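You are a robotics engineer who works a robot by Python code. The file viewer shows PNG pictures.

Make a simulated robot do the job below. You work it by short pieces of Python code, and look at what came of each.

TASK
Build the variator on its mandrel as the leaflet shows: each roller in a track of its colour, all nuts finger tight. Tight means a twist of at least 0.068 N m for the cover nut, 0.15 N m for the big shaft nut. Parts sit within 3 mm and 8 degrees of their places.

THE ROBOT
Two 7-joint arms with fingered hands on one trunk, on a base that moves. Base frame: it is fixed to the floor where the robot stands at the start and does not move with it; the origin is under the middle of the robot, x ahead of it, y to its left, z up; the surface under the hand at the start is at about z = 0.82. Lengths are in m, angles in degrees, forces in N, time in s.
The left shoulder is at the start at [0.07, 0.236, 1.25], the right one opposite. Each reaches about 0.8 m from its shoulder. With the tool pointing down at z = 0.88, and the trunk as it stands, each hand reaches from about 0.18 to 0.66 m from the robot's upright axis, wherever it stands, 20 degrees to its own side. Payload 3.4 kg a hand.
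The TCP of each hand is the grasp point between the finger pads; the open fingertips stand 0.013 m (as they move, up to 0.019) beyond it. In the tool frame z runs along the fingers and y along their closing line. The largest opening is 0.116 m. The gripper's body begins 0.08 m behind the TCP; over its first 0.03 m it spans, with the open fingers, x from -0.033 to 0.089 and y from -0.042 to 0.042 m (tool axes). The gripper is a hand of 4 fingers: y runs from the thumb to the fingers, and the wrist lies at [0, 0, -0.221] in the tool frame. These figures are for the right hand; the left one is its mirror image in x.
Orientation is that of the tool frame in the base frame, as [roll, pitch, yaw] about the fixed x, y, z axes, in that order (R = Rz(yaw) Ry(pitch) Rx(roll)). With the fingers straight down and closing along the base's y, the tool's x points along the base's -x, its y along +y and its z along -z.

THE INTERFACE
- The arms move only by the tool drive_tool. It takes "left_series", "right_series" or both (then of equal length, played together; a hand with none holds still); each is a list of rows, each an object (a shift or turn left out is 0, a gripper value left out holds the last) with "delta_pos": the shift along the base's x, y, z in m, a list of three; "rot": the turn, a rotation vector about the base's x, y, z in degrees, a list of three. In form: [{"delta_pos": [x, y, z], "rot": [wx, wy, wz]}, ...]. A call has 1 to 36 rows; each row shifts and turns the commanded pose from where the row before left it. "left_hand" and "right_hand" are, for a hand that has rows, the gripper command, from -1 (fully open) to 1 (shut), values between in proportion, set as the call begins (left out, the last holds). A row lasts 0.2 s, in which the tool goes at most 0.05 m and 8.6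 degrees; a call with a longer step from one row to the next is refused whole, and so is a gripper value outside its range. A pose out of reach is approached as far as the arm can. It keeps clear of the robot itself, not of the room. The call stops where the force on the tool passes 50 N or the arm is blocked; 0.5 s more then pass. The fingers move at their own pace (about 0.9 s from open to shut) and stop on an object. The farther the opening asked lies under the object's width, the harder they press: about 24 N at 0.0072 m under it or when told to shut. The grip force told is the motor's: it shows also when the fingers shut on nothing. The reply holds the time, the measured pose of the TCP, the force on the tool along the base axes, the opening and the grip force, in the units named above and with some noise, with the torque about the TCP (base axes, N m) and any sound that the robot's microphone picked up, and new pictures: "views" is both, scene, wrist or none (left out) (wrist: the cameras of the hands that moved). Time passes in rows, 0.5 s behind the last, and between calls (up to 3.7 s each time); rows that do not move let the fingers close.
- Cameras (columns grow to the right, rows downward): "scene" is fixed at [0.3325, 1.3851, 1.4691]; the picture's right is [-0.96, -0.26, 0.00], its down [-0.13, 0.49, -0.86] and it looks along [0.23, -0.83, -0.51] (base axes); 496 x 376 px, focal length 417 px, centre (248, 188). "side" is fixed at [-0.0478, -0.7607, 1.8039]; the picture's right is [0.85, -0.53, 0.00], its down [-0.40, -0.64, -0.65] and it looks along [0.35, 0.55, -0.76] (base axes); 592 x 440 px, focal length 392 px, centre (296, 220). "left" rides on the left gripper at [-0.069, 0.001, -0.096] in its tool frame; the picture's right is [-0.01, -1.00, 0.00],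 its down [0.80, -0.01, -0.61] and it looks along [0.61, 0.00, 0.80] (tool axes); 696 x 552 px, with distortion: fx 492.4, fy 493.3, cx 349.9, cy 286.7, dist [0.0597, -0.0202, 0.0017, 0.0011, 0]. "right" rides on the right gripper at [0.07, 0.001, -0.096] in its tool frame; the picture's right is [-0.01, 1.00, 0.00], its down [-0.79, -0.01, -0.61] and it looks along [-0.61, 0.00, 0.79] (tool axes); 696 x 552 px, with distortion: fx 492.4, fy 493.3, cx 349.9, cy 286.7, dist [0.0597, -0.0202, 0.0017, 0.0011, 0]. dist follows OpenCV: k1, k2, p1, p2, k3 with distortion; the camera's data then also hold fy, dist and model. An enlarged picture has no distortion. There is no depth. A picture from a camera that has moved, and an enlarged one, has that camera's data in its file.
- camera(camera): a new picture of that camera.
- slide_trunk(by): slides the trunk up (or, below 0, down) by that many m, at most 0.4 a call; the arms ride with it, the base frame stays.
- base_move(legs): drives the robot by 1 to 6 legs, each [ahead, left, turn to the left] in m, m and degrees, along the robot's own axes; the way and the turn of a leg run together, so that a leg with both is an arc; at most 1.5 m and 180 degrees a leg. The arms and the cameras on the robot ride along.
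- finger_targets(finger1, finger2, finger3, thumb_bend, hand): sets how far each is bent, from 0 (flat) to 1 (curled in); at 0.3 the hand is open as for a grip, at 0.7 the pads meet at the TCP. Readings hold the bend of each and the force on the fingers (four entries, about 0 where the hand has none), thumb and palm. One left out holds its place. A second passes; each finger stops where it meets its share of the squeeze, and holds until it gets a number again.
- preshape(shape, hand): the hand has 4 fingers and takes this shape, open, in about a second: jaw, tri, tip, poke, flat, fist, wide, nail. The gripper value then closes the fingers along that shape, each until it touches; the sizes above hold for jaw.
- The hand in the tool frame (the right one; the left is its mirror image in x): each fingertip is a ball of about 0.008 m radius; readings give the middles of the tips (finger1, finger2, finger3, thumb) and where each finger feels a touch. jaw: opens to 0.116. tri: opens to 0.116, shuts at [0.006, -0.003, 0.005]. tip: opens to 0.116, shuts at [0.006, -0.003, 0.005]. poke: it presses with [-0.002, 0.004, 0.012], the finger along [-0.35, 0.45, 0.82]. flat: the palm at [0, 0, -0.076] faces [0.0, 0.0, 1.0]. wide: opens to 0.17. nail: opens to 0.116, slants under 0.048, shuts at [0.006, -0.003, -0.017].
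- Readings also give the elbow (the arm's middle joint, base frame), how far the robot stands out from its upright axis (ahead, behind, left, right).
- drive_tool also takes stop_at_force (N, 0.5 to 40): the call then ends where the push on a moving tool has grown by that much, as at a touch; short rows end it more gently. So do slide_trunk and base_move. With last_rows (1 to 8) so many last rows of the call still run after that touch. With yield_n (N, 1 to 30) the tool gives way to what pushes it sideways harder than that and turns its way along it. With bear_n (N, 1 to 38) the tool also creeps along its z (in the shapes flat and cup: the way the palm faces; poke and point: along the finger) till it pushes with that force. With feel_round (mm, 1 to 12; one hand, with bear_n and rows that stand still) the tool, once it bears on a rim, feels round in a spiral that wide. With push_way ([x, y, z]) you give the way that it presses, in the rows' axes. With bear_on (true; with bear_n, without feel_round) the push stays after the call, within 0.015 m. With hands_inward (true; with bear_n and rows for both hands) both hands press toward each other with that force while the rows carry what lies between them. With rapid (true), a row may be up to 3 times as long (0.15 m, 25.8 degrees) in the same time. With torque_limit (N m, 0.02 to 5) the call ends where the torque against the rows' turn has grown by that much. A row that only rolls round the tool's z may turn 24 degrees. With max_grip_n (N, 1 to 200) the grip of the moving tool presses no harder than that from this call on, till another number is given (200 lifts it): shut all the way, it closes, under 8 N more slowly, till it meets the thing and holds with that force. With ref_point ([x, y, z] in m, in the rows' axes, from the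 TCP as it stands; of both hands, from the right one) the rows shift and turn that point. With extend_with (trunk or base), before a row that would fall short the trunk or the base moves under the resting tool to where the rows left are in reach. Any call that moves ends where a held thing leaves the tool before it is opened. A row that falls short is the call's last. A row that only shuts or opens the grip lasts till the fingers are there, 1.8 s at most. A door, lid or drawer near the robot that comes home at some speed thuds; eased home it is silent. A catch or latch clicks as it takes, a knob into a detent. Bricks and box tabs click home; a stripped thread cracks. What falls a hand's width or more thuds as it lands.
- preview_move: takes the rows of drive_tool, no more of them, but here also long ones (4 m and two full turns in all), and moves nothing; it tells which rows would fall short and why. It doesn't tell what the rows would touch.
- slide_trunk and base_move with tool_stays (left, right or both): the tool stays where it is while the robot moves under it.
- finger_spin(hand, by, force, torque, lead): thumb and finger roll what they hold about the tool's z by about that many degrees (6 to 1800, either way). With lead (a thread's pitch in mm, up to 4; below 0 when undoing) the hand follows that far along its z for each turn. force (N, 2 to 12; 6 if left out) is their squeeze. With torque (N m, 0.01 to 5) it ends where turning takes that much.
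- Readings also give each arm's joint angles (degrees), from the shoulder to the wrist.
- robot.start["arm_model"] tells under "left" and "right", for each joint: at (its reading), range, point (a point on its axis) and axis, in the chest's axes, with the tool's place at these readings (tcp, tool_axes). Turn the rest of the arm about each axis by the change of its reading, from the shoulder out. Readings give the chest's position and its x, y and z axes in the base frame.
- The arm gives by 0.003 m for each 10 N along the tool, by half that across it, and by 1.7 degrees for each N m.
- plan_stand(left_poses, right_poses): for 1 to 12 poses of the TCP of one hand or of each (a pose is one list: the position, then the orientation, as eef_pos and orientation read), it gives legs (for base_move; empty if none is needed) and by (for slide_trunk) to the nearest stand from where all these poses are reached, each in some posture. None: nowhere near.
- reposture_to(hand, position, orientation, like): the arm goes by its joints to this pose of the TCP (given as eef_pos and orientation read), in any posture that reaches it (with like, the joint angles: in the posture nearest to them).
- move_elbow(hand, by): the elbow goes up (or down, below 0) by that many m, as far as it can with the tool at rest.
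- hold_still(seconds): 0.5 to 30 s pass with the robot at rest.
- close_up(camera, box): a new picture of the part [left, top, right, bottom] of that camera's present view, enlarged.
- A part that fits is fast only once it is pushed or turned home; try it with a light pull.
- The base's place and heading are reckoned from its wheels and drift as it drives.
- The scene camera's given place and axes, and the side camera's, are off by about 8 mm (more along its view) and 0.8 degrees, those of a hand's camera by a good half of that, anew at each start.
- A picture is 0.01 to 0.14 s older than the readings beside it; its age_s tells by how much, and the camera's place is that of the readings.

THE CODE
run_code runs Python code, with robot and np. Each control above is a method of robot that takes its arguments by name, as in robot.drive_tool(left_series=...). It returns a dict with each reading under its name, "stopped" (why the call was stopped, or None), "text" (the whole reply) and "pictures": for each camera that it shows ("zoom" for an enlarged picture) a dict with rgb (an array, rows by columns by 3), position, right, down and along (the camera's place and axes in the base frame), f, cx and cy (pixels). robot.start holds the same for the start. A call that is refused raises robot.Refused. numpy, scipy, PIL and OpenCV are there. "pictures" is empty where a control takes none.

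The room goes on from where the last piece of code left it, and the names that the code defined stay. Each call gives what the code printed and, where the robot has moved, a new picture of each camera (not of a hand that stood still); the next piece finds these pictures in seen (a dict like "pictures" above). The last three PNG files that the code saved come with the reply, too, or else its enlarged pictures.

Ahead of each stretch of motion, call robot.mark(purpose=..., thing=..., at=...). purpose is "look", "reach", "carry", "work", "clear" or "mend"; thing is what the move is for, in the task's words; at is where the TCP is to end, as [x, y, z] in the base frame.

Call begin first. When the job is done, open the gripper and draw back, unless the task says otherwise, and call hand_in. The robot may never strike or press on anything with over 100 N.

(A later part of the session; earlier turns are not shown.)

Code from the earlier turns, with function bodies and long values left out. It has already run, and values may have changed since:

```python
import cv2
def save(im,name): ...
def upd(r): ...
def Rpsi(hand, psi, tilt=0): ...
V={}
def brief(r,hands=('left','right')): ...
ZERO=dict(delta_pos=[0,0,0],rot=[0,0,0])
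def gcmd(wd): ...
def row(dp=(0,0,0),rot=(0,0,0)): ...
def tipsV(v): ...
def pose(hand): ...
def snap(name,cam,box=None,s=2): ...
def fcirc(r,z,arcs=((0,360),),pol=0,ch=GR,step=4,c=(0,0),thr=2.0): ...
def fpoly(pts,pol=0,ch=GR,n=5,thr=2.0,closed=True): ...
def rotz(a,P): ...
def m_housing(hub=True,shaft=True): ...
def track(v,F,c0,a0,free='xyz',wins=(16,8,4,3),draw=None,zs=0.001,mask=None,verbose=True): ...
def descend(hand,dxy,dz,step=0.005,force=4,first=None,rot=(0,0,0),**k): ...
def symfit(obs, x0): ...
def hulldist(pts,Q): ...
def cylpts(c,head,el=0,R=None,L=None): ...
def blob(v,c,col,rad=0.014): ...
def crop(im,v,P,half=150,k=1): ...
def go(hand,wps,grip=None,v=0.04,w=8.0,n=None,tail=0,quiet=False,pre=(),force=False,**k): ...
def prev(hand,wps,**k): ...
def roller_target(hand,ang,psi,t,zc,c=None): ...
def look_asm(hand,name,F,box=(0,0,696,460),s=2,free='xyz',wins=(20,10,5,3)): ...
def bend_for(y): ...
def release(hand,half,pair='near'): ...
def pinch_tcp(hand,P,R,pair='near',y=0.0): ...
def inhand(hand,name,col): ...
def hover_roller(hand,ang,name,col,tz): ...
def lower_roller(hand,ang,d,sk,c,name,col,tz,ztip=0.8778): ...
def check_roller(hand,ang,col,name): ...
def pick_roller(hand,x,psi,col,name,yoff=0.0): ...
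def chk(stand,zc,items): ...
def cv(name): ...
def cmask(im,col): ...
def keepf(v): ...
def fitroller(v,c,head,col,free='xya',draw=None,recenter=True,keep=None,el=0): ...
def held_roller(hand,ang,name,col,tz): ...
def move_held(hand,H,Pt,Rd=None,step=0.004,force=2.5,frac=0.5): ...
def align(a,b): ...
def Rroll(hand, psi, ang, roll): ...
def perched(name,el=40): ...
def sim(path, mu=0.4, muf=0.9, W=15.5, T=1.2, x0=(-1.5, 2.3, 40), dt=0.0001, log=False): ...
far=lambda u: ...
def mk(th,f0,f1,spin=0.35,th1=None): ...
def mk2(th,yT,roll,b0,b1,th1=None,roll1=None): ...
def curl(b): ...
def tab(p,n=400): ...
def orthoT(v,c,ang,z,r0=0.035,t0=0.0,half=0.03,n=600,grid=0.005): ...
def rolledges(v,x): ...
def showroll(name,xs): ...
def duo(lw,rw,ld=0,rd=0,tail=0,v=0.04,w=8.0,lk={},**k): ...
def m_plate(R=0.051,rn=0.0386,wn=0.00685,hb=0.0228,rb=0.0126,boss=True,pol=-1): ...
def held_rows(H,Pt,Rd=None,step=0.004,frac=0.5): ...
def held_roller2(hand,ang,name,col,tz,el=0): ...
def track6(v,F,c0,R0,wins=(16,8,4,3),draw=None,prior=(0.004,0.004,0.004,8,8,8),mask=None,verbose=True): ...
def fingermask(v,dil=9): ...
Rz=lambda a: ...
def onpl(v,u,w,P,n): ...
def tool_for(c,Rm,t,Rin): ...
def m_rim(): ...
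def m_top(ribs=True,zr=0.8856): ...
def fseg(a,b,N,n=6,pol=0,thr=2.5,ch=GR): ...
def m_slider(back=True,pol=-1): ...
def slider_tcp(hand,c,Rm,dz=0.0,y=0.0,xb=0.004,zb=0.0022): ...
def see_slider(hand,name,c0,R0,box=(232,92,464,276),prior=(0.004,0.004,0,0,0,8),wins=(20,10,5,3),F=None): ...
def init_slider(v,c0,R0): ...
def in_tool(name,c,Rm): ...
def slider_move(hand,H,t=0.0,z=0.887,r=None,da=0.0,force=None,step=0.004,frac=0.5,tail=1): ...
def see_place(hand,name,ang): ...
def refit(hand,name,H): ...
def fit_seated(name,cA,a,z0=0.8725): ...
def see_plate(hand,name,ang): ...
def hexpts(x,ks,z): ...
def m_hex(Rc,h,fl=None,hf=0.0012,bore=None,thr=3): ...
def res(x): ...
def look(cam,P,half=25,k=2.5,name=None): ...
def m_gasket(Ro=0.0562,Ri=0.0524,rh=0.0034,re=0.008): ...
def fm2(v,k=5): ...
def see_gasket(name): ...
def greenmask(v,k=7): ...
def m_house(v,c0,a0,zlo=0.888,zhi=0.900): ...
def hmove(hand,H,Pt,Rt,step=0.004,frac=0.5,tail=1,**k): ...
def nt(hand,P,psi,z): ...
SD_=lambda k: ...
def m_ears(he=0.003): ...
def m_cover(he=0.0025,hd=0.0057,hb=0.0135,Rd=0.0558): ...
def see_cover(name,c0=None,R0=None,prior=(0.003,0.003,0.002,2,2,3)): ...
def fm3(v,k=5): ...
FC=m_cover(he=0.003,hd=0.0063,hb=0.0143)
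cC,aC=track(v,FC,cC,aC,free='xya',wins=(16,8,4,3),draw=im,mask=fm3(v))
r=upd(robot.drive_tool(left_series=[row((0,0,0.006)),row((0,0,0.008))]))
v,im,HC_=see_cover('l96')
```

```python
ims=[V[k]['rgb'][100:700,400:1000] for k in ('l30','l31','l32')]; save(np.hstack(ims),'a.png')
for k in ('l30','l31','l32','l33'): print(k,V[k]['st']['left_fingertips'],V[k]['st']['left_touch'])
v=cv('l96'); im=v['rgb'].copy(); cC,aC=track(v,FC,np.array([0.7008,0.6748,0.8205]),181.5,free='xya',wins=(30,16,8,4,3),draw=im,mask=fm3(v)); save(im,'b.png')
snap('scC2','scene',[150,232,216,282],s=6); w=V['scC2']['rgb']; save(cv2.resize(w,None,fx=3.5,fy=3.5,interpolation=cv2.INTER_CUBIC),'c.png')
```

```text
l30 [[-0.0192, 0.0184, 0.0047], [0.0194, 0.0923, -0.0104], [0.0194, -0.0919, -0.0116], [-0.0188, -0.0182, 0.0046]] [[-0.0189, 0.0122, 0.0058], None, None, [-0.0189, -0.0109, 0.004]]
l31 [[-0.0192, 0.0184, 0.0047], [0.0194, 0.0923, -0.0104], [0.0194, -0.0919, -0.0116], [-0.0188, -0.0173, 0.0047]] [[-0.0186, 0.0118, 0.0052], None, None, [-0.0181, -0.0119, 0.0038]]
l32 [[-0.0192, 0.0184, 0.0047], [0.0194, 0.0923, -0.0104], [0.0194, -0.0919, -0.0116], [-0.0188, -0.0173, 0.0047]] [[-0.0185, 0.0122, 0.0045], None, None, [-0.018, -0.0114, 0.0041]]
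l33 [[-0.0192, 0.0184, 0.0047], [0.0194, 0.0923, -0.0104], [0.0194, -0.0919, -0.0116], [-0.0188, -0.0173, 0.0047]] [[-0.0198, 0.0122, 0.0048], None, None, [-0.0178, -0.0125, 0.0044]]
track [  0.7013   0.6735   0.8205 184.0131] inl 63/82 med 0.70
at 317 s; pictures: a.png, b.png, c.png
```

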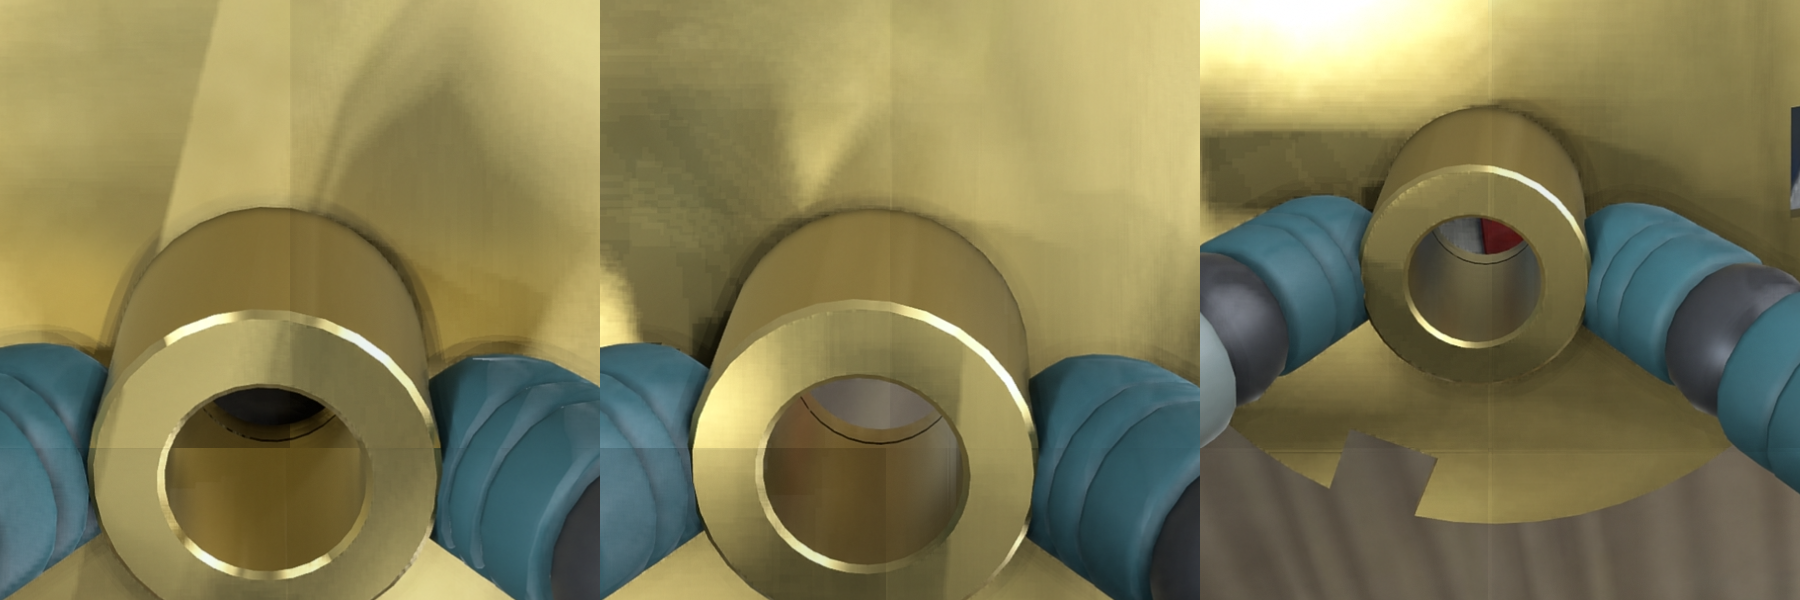

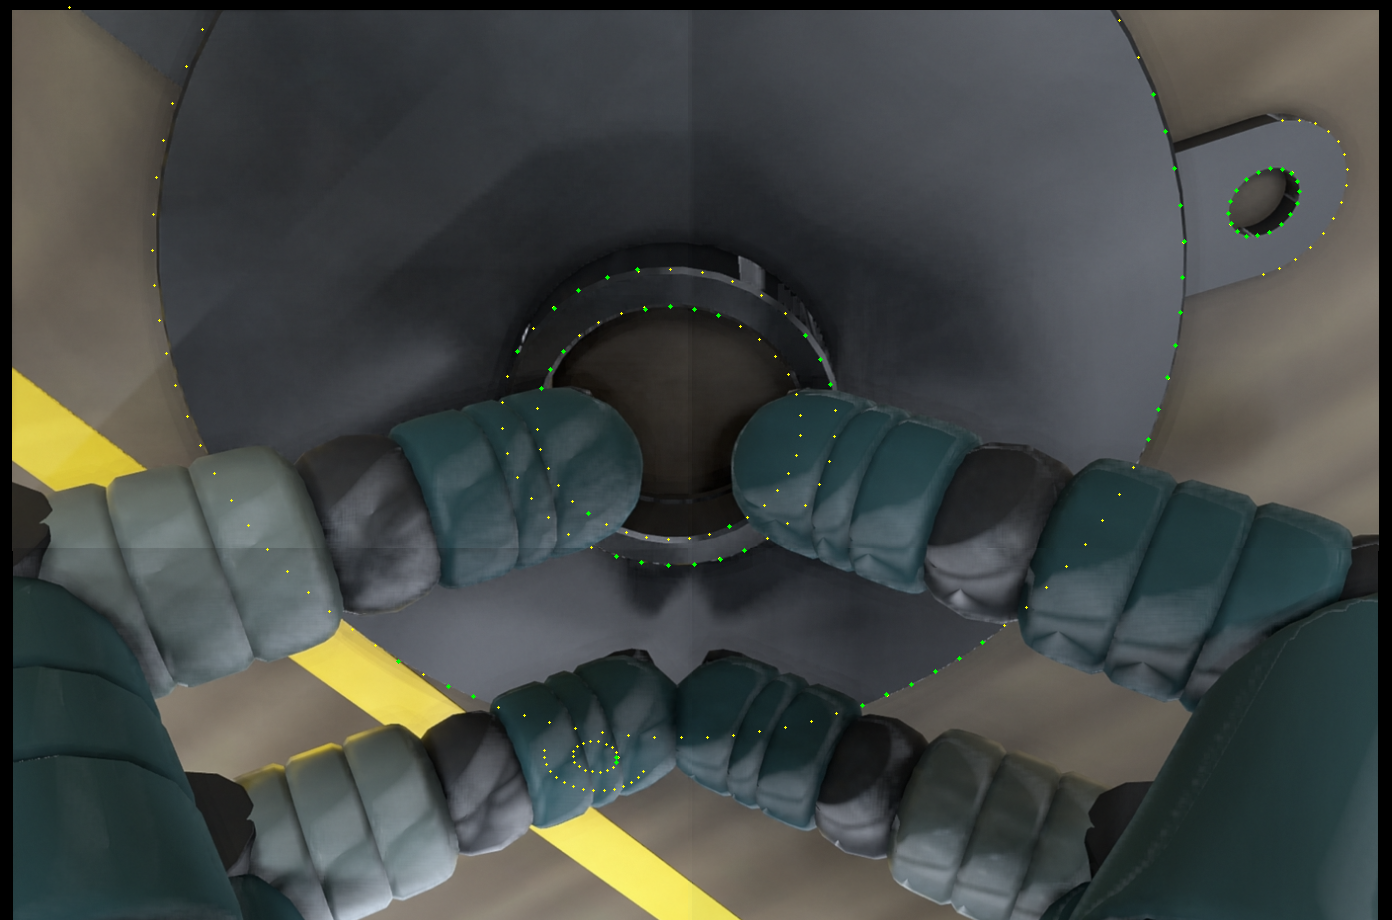

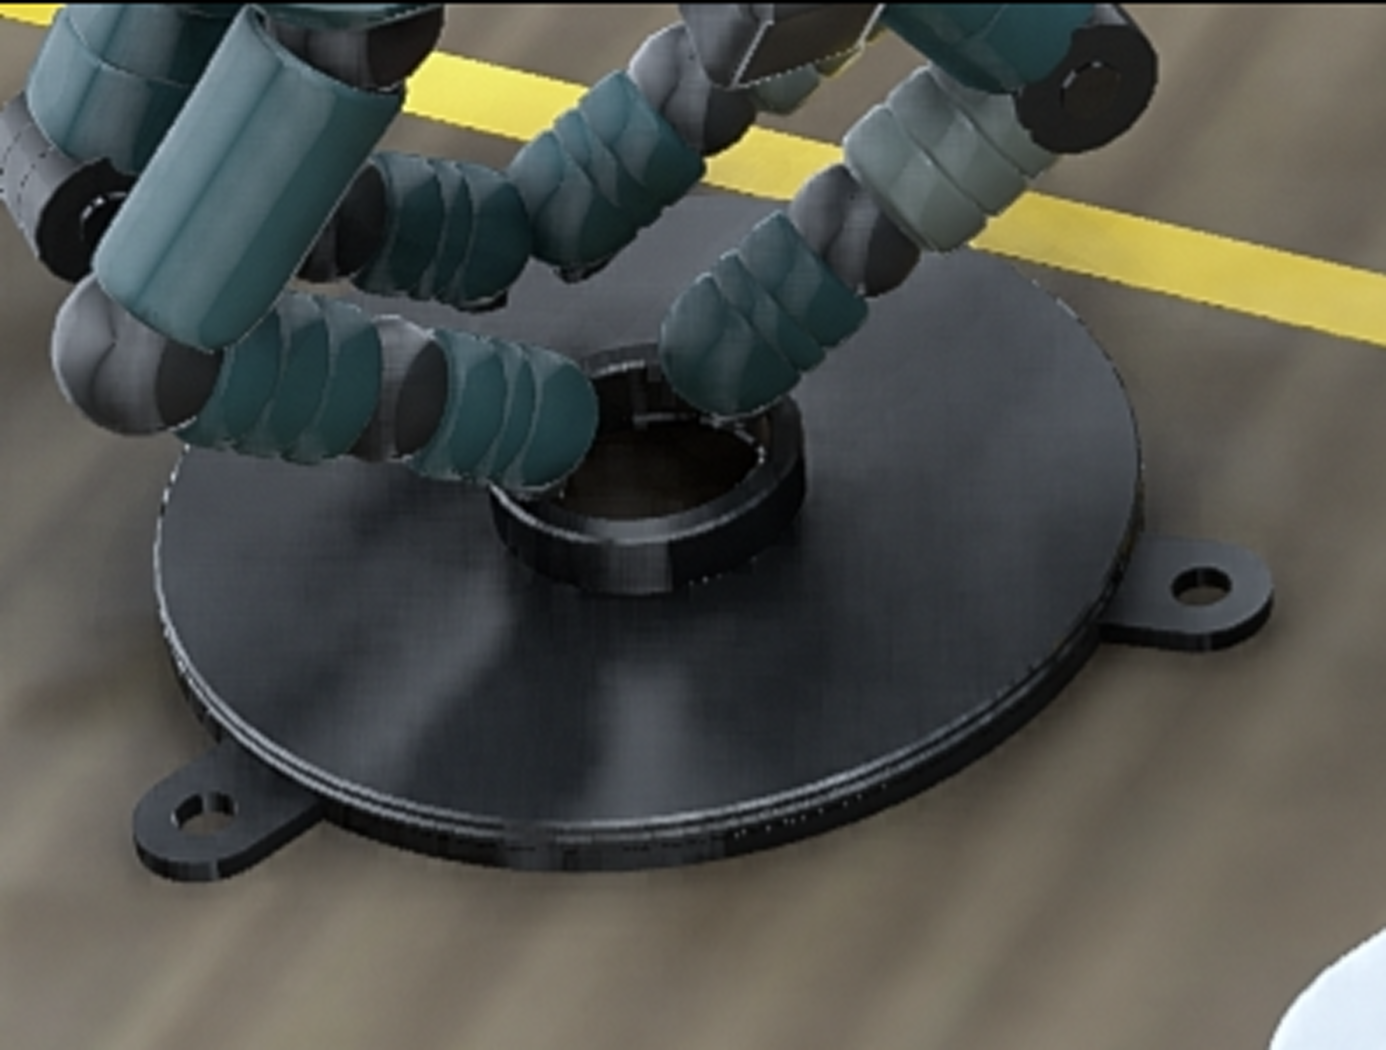

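```python
robot.mark(purpose='mend',thing='black cover',at=[float(cC[0]),float(cC[1]),0.833])
r=upd(robot.drive_tool(left_series=[row((0,0,0.012)),row((-0.002,0.002,0.014))]))
r=go('left',[([cC[0]-0.0,cC[1],0.855],Rpsi('left',aC+98)),([cC[0],cC[1],0.840],Rpsi('left',aC+90))],grip=-1,v=0.01,tail=1); print(r['left_fingertips'],r['left_bend'])
snap('l97','left',[0,0,696,460],s=2); v=cv('l97'); im=v['rgb'].copy(); cC,aC=track(v,FC,cC,aC,free='xya',wins=(16,8,4,3),draw=im,mask=fm3(v)); save(im,'a.png'); print(cC-tipsV(V['l97']).mean(0))
save(look('scene',[cC[0],cC[1],0.84],36,2.5),'b.png')
```

```text
left [0.7011, 0.6733, 0.8406] [-179.9, 0.1, -85.9] psi -85.9 F [0.1, 0.2, -0.3] M [-0.02, -0.01, -0.01] w 0.1151 gf 0.1 q [61.1, 85.5, -79.5, 72.2, -86.5, 71.6, 12.0]
  > left joints allow a turn about the tool's z of: [180.0, -160.0]
[[-0.0188, 0.0664, 0.0038], [0.0196, 0.0655, 0.0045], [0.0184, -0.0659, 0.0049], [-0.018, -0.0662, 0.0036]] [0.3, 0.3, 0.3, 0.31]
track [  0.7019   0.6743   0.8205 184.0647] inl 119/159 med 0.77
[ 0.0001  0.001  -0.0159]
at 320 s; pictures: scene, left, side, a.png, b.png
```

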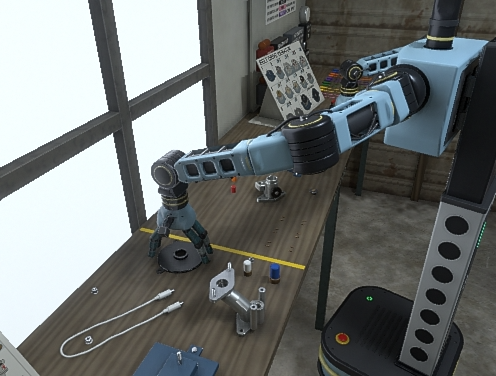

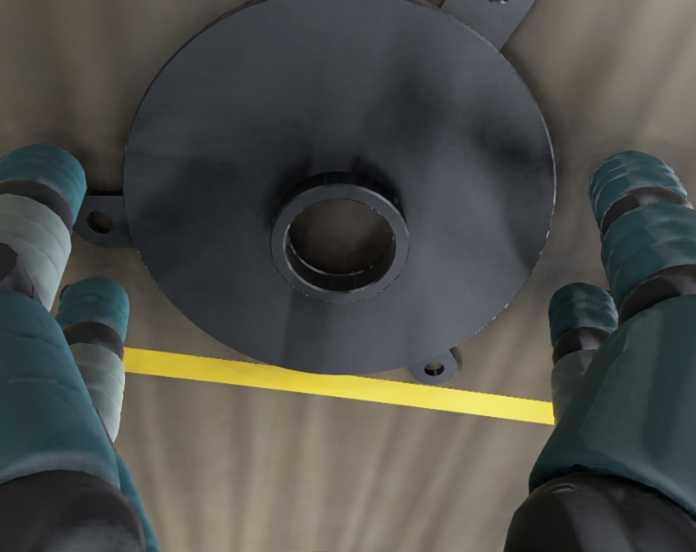

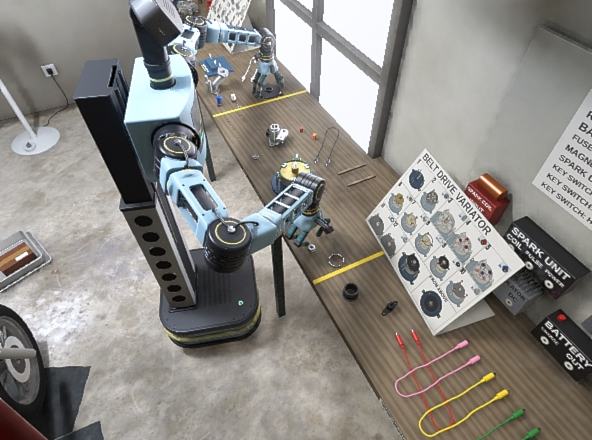

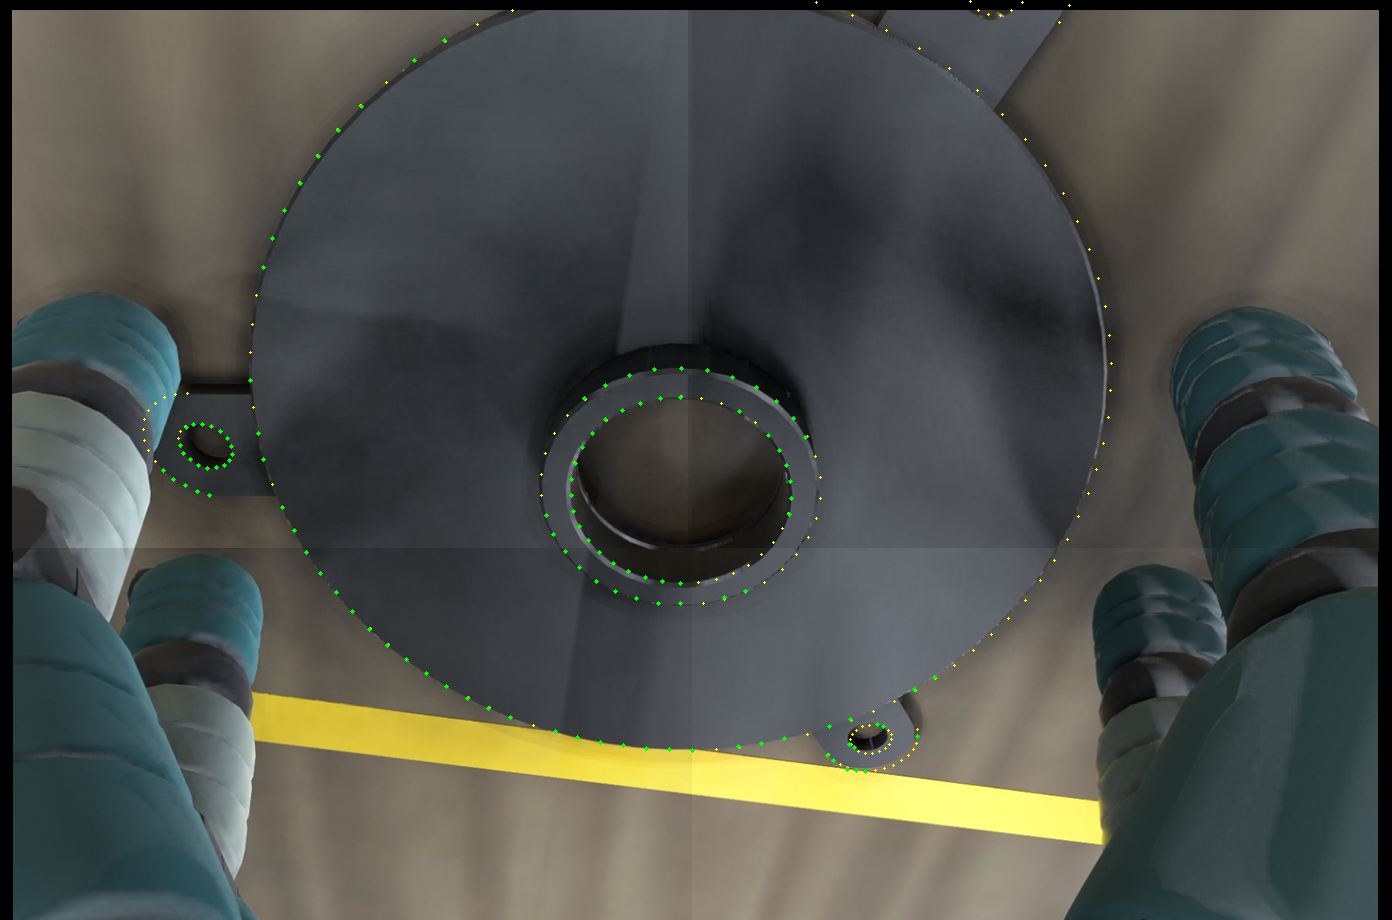

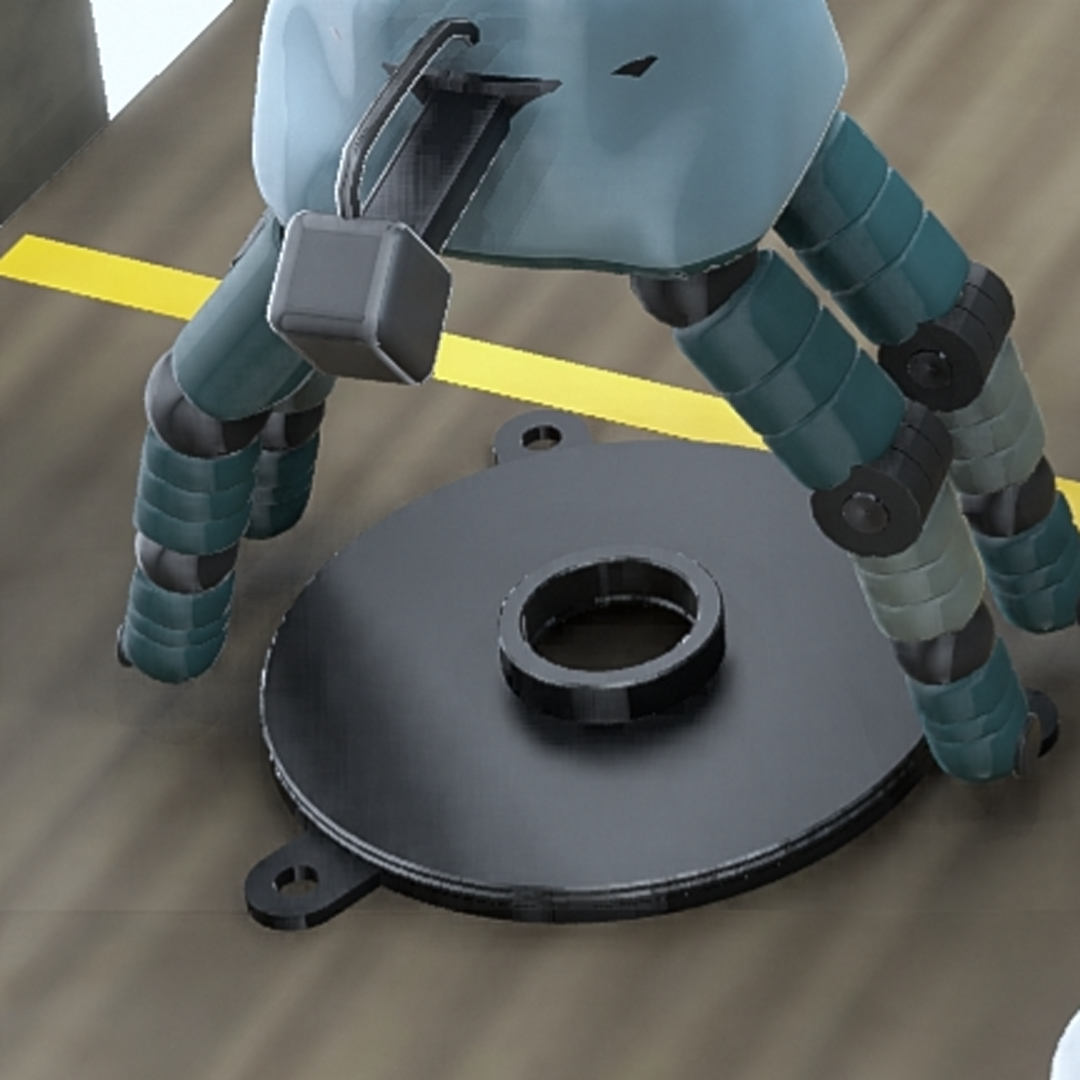

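```python
for k in V:
    x=V[k]
    if x['cam'] in ('left','right') and not k.endswith('z'):
        s=x['st']; h=x['cam']
        if s.get(h+'_width',0)>0.06 or s.get(h+'_shape')=='wide': print(k,s[h+'_shape'],s[h+'_width'],s[h+'_bend'],s[h+'_fingertips'][0],s[h+'_fingertips'][3],(s.get(h+'_touch') or [None])[0])
```

```text
r0 jaw 0.1157 [0.3, 0.3, 0.3, 0.3] [0.0195, 0.0659, 0.005] [0.0191, -0.0665, 0.0052] None
l0 tip 0.1158 [0.3, 0.3, 0.3, 0.3] [-0.0188, 0.0658, 0.0047] [-0.0193, -0.0661, 0.0052] None
r1 jaw 0.1157 [0.3, 0.3, 0.3, 0.3] [0.0195, 0.0659, 0.005] [0.0191, -0.0665, 0.0052] None
l1 tip 0.1158 [0.3, 0.3, 0.3, 0.3] [-0.0188, 0.0658, 0.0047] [-0.0193, -0.0661, 0.0052] None
r2 jaw 0.1157 [0.3, 0.3, 0.3, 0.3] [0.0195, 0.0659, 0.005] [0.0191, -0.0665, 0.0052] None
r2b jaw 0.1157 [0.3, 0.3, 0.3, 0.3] [0.0195, 0.0659, 0.005] [0.0191, -0.0665, 0.0052] None
r3 wide 0.1348 [0.21, 0.21, 0.21, 0.31] [0.0192, 0.075, 0.0] [0.0189, -0.0746, -0.0014] None
r4 wide 0.0993 [0.35, 0.44, 0.4, 0.33] [0.019, 0.0589, 0.0059] [0.0194, -0.0662, 0.0027] [0.018, 0.0532, -0.0083]
r5 wide 0.0993 [0.35, 0.44, 0.4, 0.33] [0.019, 0.0589, 0.0059] [0.0194, -0.0662, 0.0027] [0.0176, 0.0524, -0.0077]
r6 wide 0.0993 [0.35, 0.44, 0.4, 0.33] [0.019, 0.0589, 0.0059] [0.0194, -0.0662, 0.0027] [0.0181, 0.0529, -0.0083]
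r7 wide 0.0994 [0.35, 0.44, 0.4, 0.33] [0.019, 0.0589, 0.0059] [0.0194, -0.0662, 0.0027] [0.0191, 0.0534, -0.0072]
r8 wide 0.0994 [0.35, 0.44, 0.4, 0.33] [0.019, 0.0589, 0.0059] [0.0177, -0.0661, 0.0031] [0.0184, 0.0539, -0.0091]
r9 wide 0.1366 [0.2, 0.2, 0.2, 0.31] [0.0189, 0.0762, -0.0007] [0.0183, -0.0772, -0.001] [0.0184, 0.0539, -0.0091]
r10 wide 0.1366 [0.2, 0.2, 0.2, 0.31] [0.0189, 0.0762, -0.0007] [0.0183, -0.0772, -0.001] [0.0184, 0.0539, -0.0091]
l75 tip 0.1159 [0.3, 0.3, 0.3, 0.29] [-0.0188, 0.0661, 0.0052] [-0.0182, -0.0664, 0.0054] [-0.0127, 0.0224, 0.0084]
l76 tip 0.1159 [0.3, 0.3, 0.3, 0.29] [-0.0188, 0.0661, 0.0052] [-0.0182, -0.0664, 0.0054] [-0.0127, 0.0224, 0.0084]
l77 tip 0.1159 [0.3, 0.3, 0.3, 0.29] [-0.0188, 0.0661, 0.0052] [-0.0182, -0.0664, 0.0054] [-0.0127, 0.0224, 0.0084]
l78 tip 0.1018 [0.35, 0.35, 0.36, 0.36] [-0.0191, 0.0576, 0.006] [-0.0186, -0.0574, 0.0043] [-0.017, 0.0526, 0.0054]
l79 tip 0.1013 [0.35, 0.35, 0.36, 0.36] [-0.0191, 0.0576, 0.006] [-0.0186, -0.0574, 0.0043] [-0.0169, 0.0522, 0.0046]
l80 tip 0.1019 [0.35, 0.35, 0.36, 0.36] [-0.0191, 0.0576, 0.006] [-0.0186, -0.0574, 0.0043] [-0.0173, 0.0532, 0.0048]
l81 tip 0.1029 [0.35, 0.35, 0.35, 0.35] [-0.0191, 0.0576, 0.006] [-0.019, -0.057, 0.0051] [-0.0169, 0.0533, 0.0056]
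l82 tip 0.1161 [0.3, 0.3, 0.3, 0.25] [-0.0186, 0.0657, 0.0047] [-0.0179, -0.0663, 0.005] [-0.0168, 0.0525, 0.0051]
l83 tip 0.1161 [0.3, 0.3, 0.3, 0.25] [-0.0186, 0.0657, 0.0047] [-0.0179, -0.0663, 0.005] [-0.0168, 0.0525, 0.0051]
l84 tip 0.1161 [0.3, 0.3, 0.3, 0.25] [-0.0186, 0.0657, 0.0047] [-0.0179, -0.0663, 0.005] [-0.0168, 0.0525, 0.0051]
l85 tip 0.1161 [0.3, 0.3, 0.3, 0.25] [-0.0186, 0.0657, 0.0047] [-0.0179, -0.0663, 0.005] [-0.0168, 0.0525, 0.0051]
l86 tip 0.1161 [0.3, 0.3, 0.3, 0.25] [-0.0186, 0.0657, 0.0047] [-0.0179, -0.0663, 0.005] [-0.0168, 0.0525, 0.0051]
l87 tip 0.1047 [0.36, 0.35, 0.36, 0.34] [-0.0187, 0.0573, 0.0055] [-0.0184, -0.0585, 0.0068] [-0.0175, 0.0538, 0.0085]
l88 tip 0.0924 [0.4, 0.4, 0.41, 0.38] [-0.0188, 0.0517, 0.0062] [-0.0188, -0.0533, 0.0045] [-0.0175, 0.0538, 0.0085]
l97 nail 0.1151 [0.3, 0.3, 0.3, 0.31] [-0.0188, 0.0664, 0.0038] [-0.018, -0.0662, 0.0036] [-0.019, 0.0174, -0.0166]
at 320 s; pictures: none, as the robot has not moved
```

```python
robot.mark(purpose='mend',thing='black cover',at=[float(cC[0]),float(cC[1]),0.830])
r=upd(robot.preshape(shape='tip',hand='left'))
r=upd(robot.drive_tool(left_series=[row((0.0001,0.001,-0.003))]+[row((0,0,-0.002))]*5,left_hand=gcmd(0.110),stop_at_force=4)); brief(r,('left',))
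r=upd(robot.drive_tool(left_series=[ZERO]*5,bear_n=22)); brief(r,('left',)); print(r['left_fingertips'],r['left_finger forces'])
v,im,HC_=see_cover('l98',cC,Rz(aC),prior=(0.003,0.003,0.003,1,1,3)); save(im,'a.png')
save(look('scene',[cC[0],cC[1],0.84],36,2.5),'b.png')
```

```text
STOPPED: stopped in row 4 (left hand): the force on the tool changed by as much as was asked; the commanded pose now lies on the row's line, as far along as the tool got
left [0.7006, 0.6739, 0.8353] [-179.8, 0.1, -86.0] psi -86.0 F [-0.8, 0.5, 1.0] M [-0.02, -0.02, -0.02] w 0.1101 gf 5.5 q [60.6, 85.3, -79.6, 71.7, -86.2, 70.9, 11.7]
  > left_touch: [[-0.0163, 0.051, 0.01], [0.0164, 0.0519, 0.0102], [0.0165, -0.0532, 0.01], [-0.0173, -0.0526, 0.0098]]
  > left joints allow a turn about the tool's z of: [180.0, -160.0]
  > stopped in row 4 (left hand): the force on the tool changed by as much as was asked; the commanded pose now lies on the row's line, as far along as the tool got
left [0.6993, 0.674, 0.8317] [-180.0, 0.0, -85.8] psi -85.8 F [2.4, 1.3, 18.8] M [-0.04, 0.4, 0.0] w 0.1096 gf 0.5 q [60.0, 83.9, -79.7, 69.6, -85.8, 70.6, 10.9]
  > left_touch: [[-0.0193, 0.0639, 0.0108], [0.0189, 0.0647, 0.0123], [0.0195, -0.0632, 0.0106], [-0.0192, -0.062, 0.0106]]
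  > left joints allow a turn about the tool's z of: [180.0, -160.0]
[[-0.0194, 0.0613, 0.0042], [0.0182, 0.0607, 0.0051], [0.0193, -0.0604, 0.005], [-0.0194, -0.0621, 0.0045]] [5.7, 7.2, 3.3, 0.0, 3.1, 0.0]
track6 [0.7008 0.6747 0.8201] ang -176.3 lean(x,y) 0.5 0.0 inl 154/178 med 0.70
in tool [-0.2 -0.5 11.6]
at 324 s; pictures: scene, left, side, a.png, b.png
```

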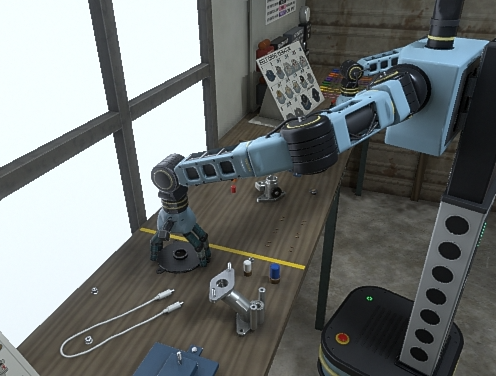

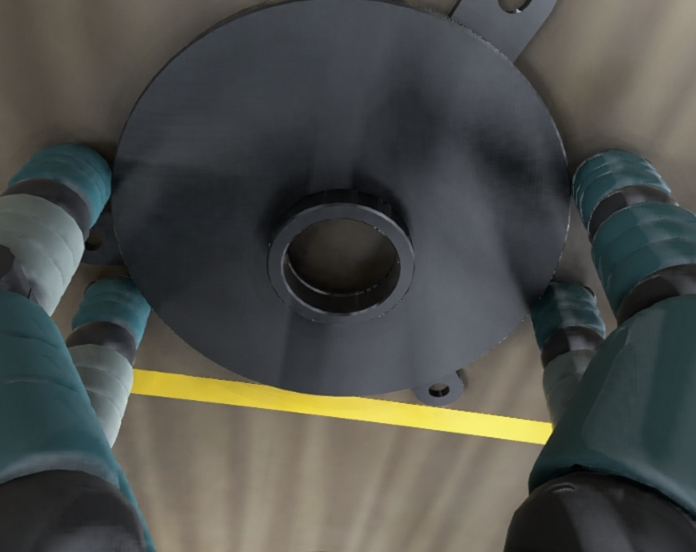

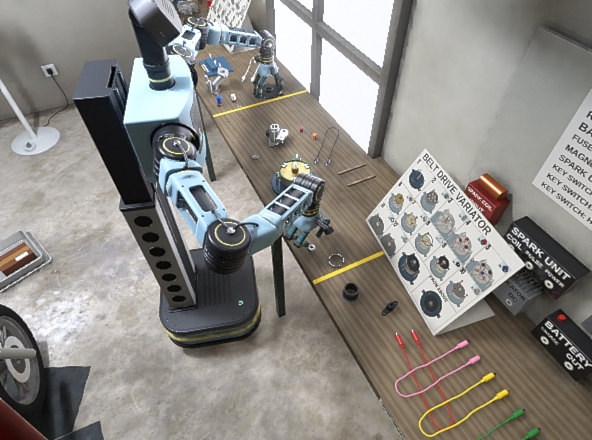

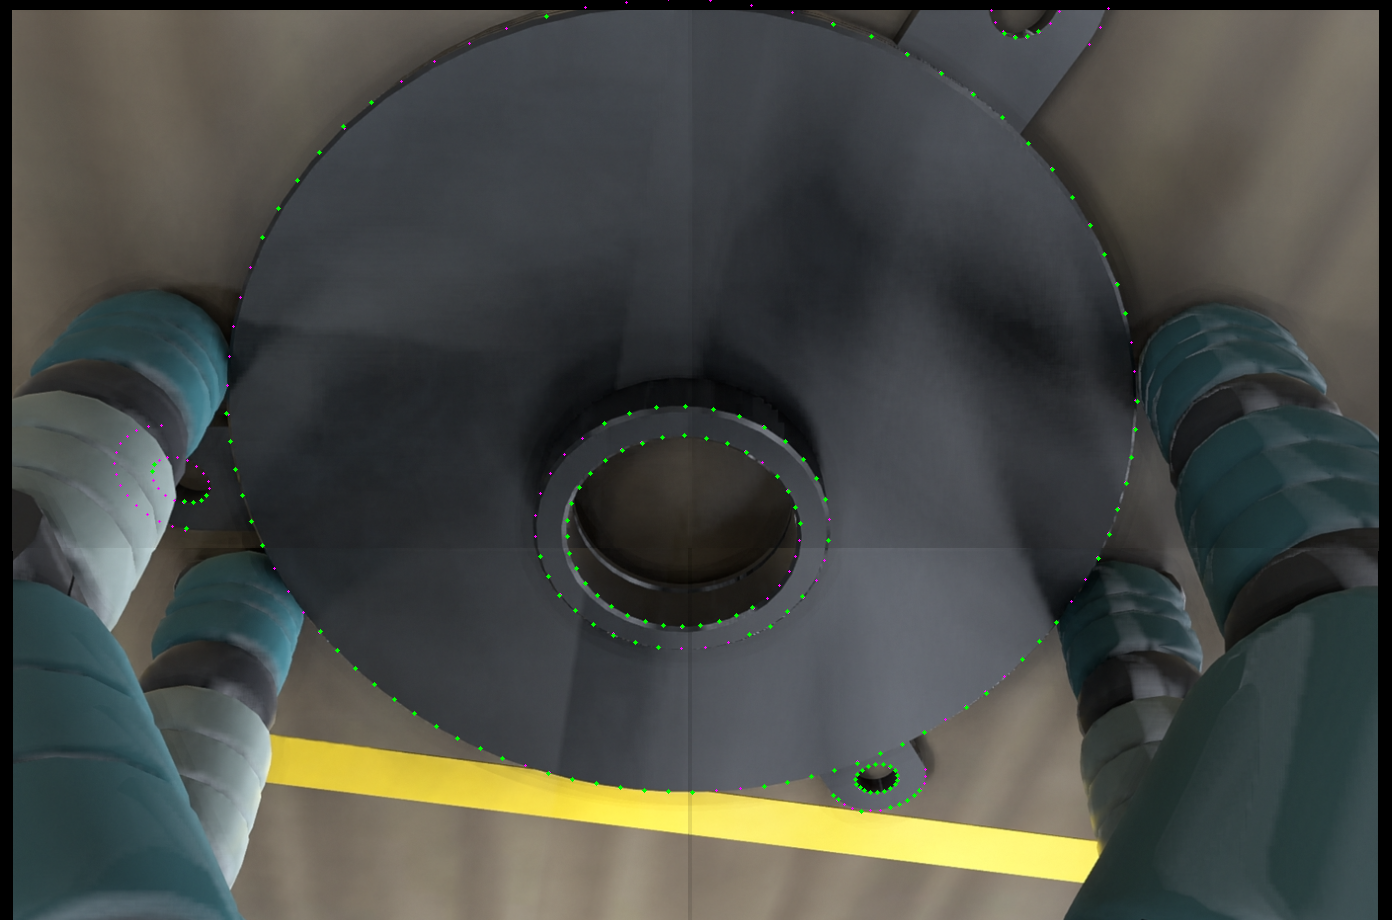

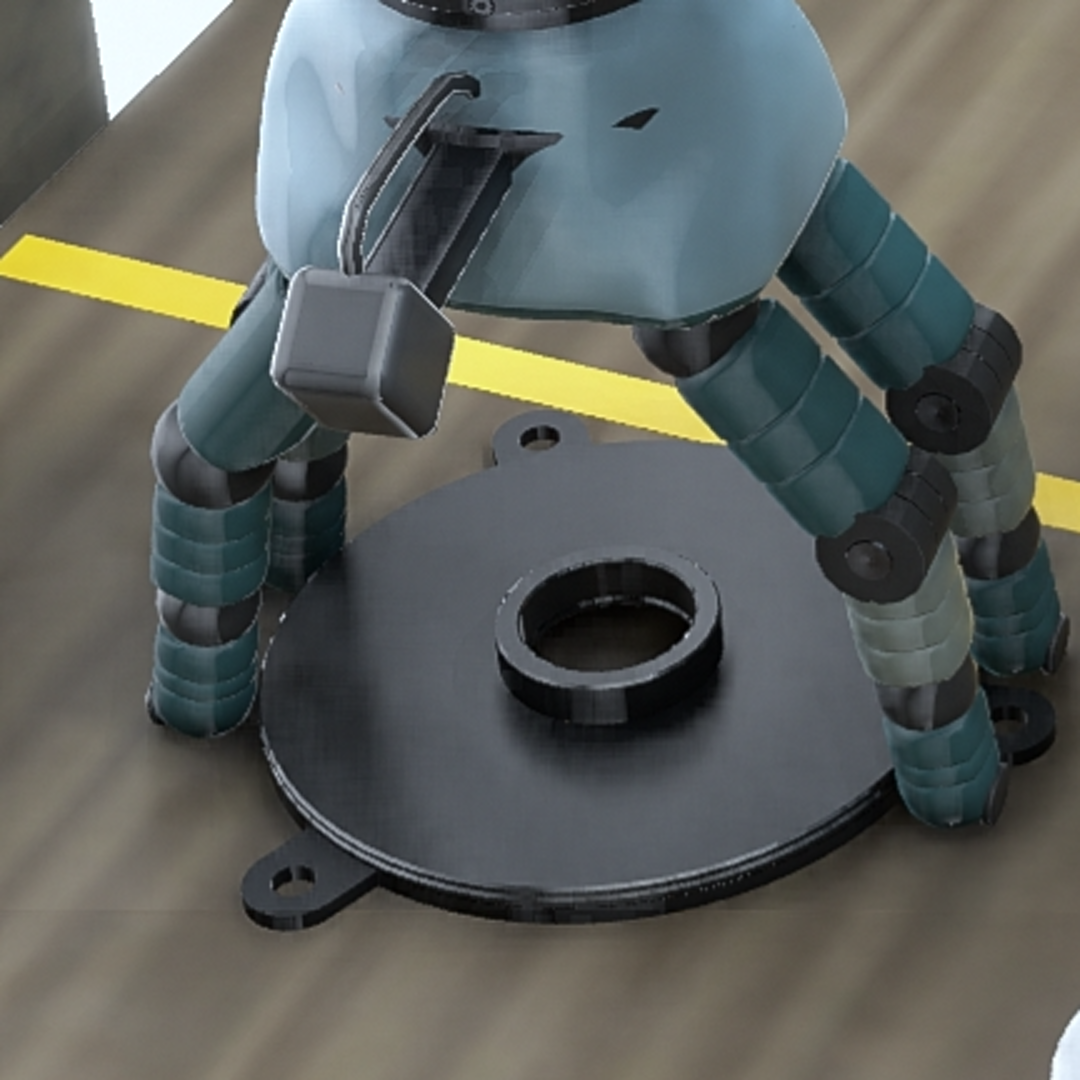

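```python
import inspect
robot.mark(purpose='reach',thing='black cover',at=[0.699,0.674,0.832])
r=upd(robot.drive_tool(left_series=[ZERO]*6,left_hand=gcmd(0.09),max_grip_n=12,bear_n=24))
brief(r,('left',)); print(r['text'])
v,im,H=see_cover('cv20'); save('a.png',im) if False else None
from PIL import Image
Image.fromarray(im).save('a.png')
print(H['P'],H['Rm'].as_euler('xyz',degrees=True))
```

```text
left [0.6993, 0.6721, 0.8329] [-179.7, -0.2, -85.8] psi -85.8 F [-1.1, 2.3, 24.7] M [-0.14, 0.37, -0.09] w 0.1024 gf 12.2 q [59.9, 84.1, -79.7, 69.9, -85.6, 70.3, 10.8]
  > left_touch: [[-0.0165, 0.0556, 0.0079], [0.0172, 0.0599, 0.0093], [0.0173, -0.0571, 0.0101], [-0.0166, -0.0529, 0.0082]]
  > left joints allow a turn about the tool's z of: [180.0, -160.0]
t: 325.7
left_eef_pos: [0.6993, 0.6721, 0.8329]
left_orientation: [-179.7, -0.2, -85.8]
left_contact_force: [-1.1, 2.3, 24.7]
left_mean force: [-0.84, 2.43, 23.53]
left_moment: [-0.14, 0.37, -0.09]
left_width: 0.1024
left_gripper_force: 12.2
left_shape: tip
left_bend: [0.36, 0.35, 0.36, 0.35]
left_finger forces: [12.0, 15.3, 10.9, 0.0, 10.4, 0.1]
left_fingertips: [[-0.0189, 0.058, 0.0051], [0.0188, 0.0592, 0.0047], [0.0188, -0.0569, 0.0067], [-0.0191, -0.0557, 0.0055]]
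left_touch: [[-0.0165, 0.0556, 0.0079], [0.0172, 0.0599, 0.0093], [0.0173, -0.0571, 0.0101], [-0.0166, -0.0529, 0.0082]]
left_joint angles: [59.9, 84.1, -79.7, 69.9, -85.6, 70.3, 10.8]
left_elbow: [0.4125, 0.6828, 1.1521]
right_eef_pos: [0.3683, -0.1573, 0.8561]
right_orientation: [-179.6, -0.3, -78.6]
right_contact_force: [0.5, 0.1, 0.4]
right_mean force: [-0.07, 0.11, -0.04]
right_moment: [-0.04, -0.01, -0.02]
right_width: 0.0341
right_gripper_force: 0.1
right_shape: nail
right_bend: [0.62, 0.62, 0.62, 0.48]
right_finger forces: [0.1, 0.0, 0.0, 0.1, 0.0, 0.0]
right_fingertips: [[0.019, 0.0248, -0.0168], [-0.0191, 0.0245, -0.0163], [-0.0195, -0.0236, -0.0179], [0.0195, -0.0253, -0.0168]]
right_joint angles: [72.1, 72.3, -88.6, 119.4, -103.0, 78.9, 14.9]
right_elbow: [0.086, -0.2568, 1.1413]
left joints allow a turn about the tool's z of: [180.0, -160.0]
trunk travel left (down, up): [-0.682, 0.258]
robot x, y, heading: [0.108, 0.2599, -21.8]
stands out: [0.473, 0.263, 0.696, 0.556]
chest position: [0.1085, 0.2537, 1.1749]
chest axes: [[0.9273, -0.3742, 0.0006], [0.3742, 0.9273, 0.0024], [-0.0014, -0.002, 1.0]]
track6 [0.6995 0.6723 0.8206] ang -176.2 lean(x,y) 0.3 0.2 inl 146/172 med 0.65
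in tool [-0.1  0.7 12.2]
[0.6995 0.6723 0.8206] [   0.2163   -0.3575 -176.2045]
at 326 s; pictures: scene, left, side, a.png
```

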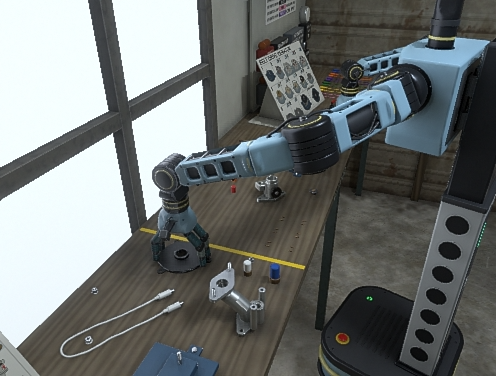

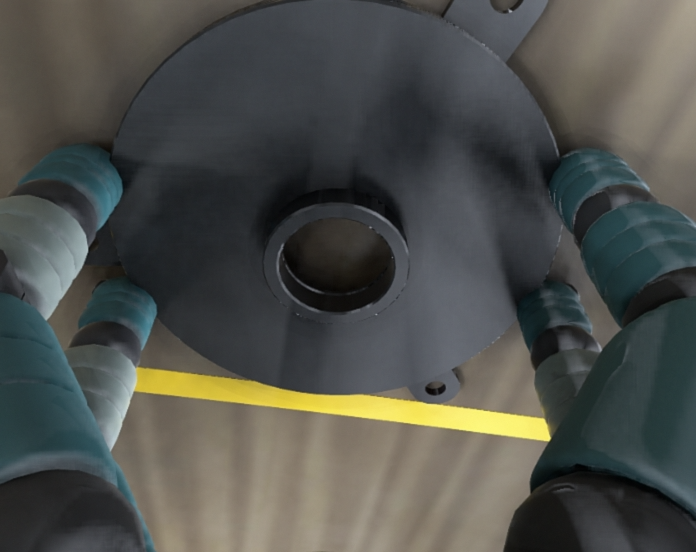

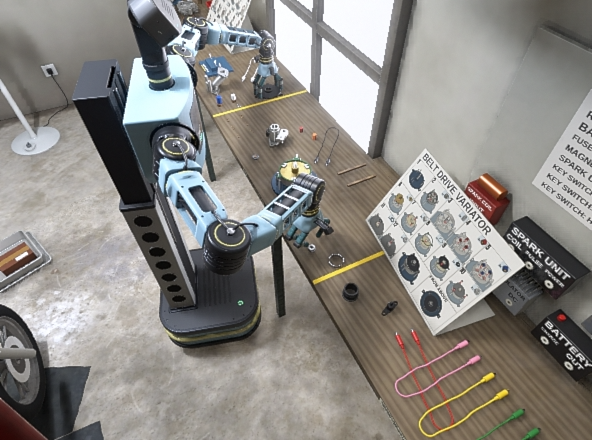

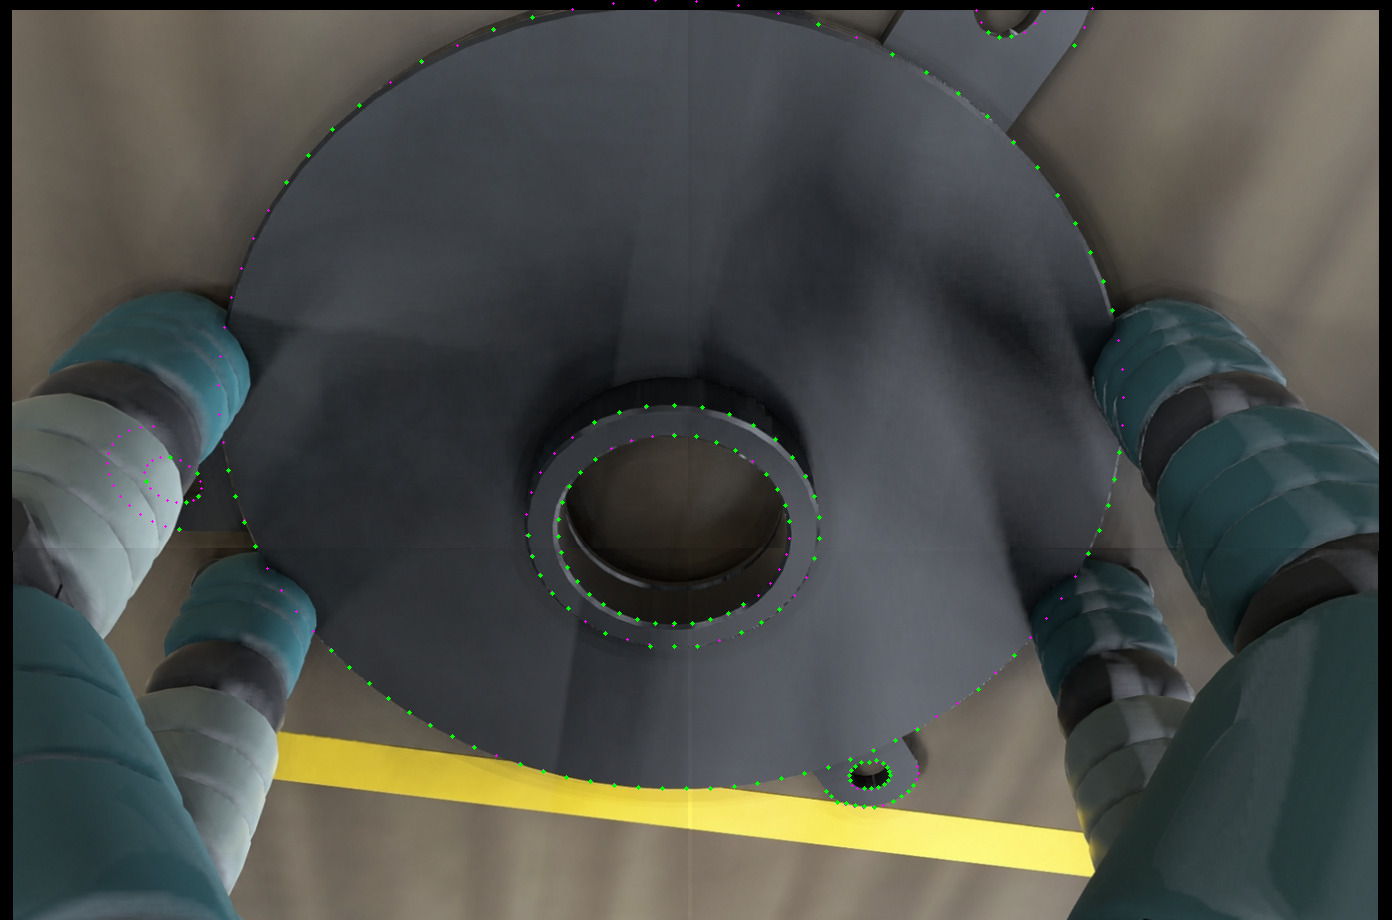

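```python
robot.mark(purpose='carry',thing='black cover',at=[0.699,0.672,0.845])
r=upd(robot.drive_tool(left_series=[row((0,0,0.002))]*6+[row((0,0,0.003))]*3+[ZERO]*2))
brief(r,('left',)); print(r['left_mean force'],r['left_finger forces'],r['left_fingertips'])
v,im,H=see_cover('cv21',prior=(0.003,0.003,0.006,3,3,3))
Image.fromarray(im).save('a.png')
print(H['P'],H['Rm'].as_euler('xyz',degrees=True))
```

```text
STOPPED: stopped in row 11 (left hand): the held thing left the tool; the commanded pose is now the measured one
left [0.6995, 0.6748, 0.8408] [-179.8, -0.3, -85.8] psi -85.8 F [-0.6, 0.2, -0.2] M [0.0, -0.05, -0.01] w 0.0896 gf 0.1 q [60.4, 85.6, -78.7, 71.9, -86.2, 71.8, 11.6]
  > left joints allow a turn about the tool's z of: [180.0, -160.0]
  > stopped in row 11 (left hand): the held thing left the tool; the commanded pose is now the measured one
[-0.55, 0.03, 1.67] [0.0, 0.0, 0.0, 0.0, 0.0, 0.0] [[-0.0195, 0.0538, 0.0038], [0.0183, 0.0526, 0.005], [0.0187, -0.0536, 0.0044], [-0.0189, -0.0522, 0.0054]]
track6 [0.6989 0.6744 0.8298] ang -177.2 lean(x,y) -0.1 -0.4 inl 17/32 med 0.81
in tool [ 0.3  1.9 11.6]
[0.6989 0.6744 0.8298] [  -0.3671    0.1049 -177.225 ]
at 329 s; pictures: scene, left, side, a.png
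```

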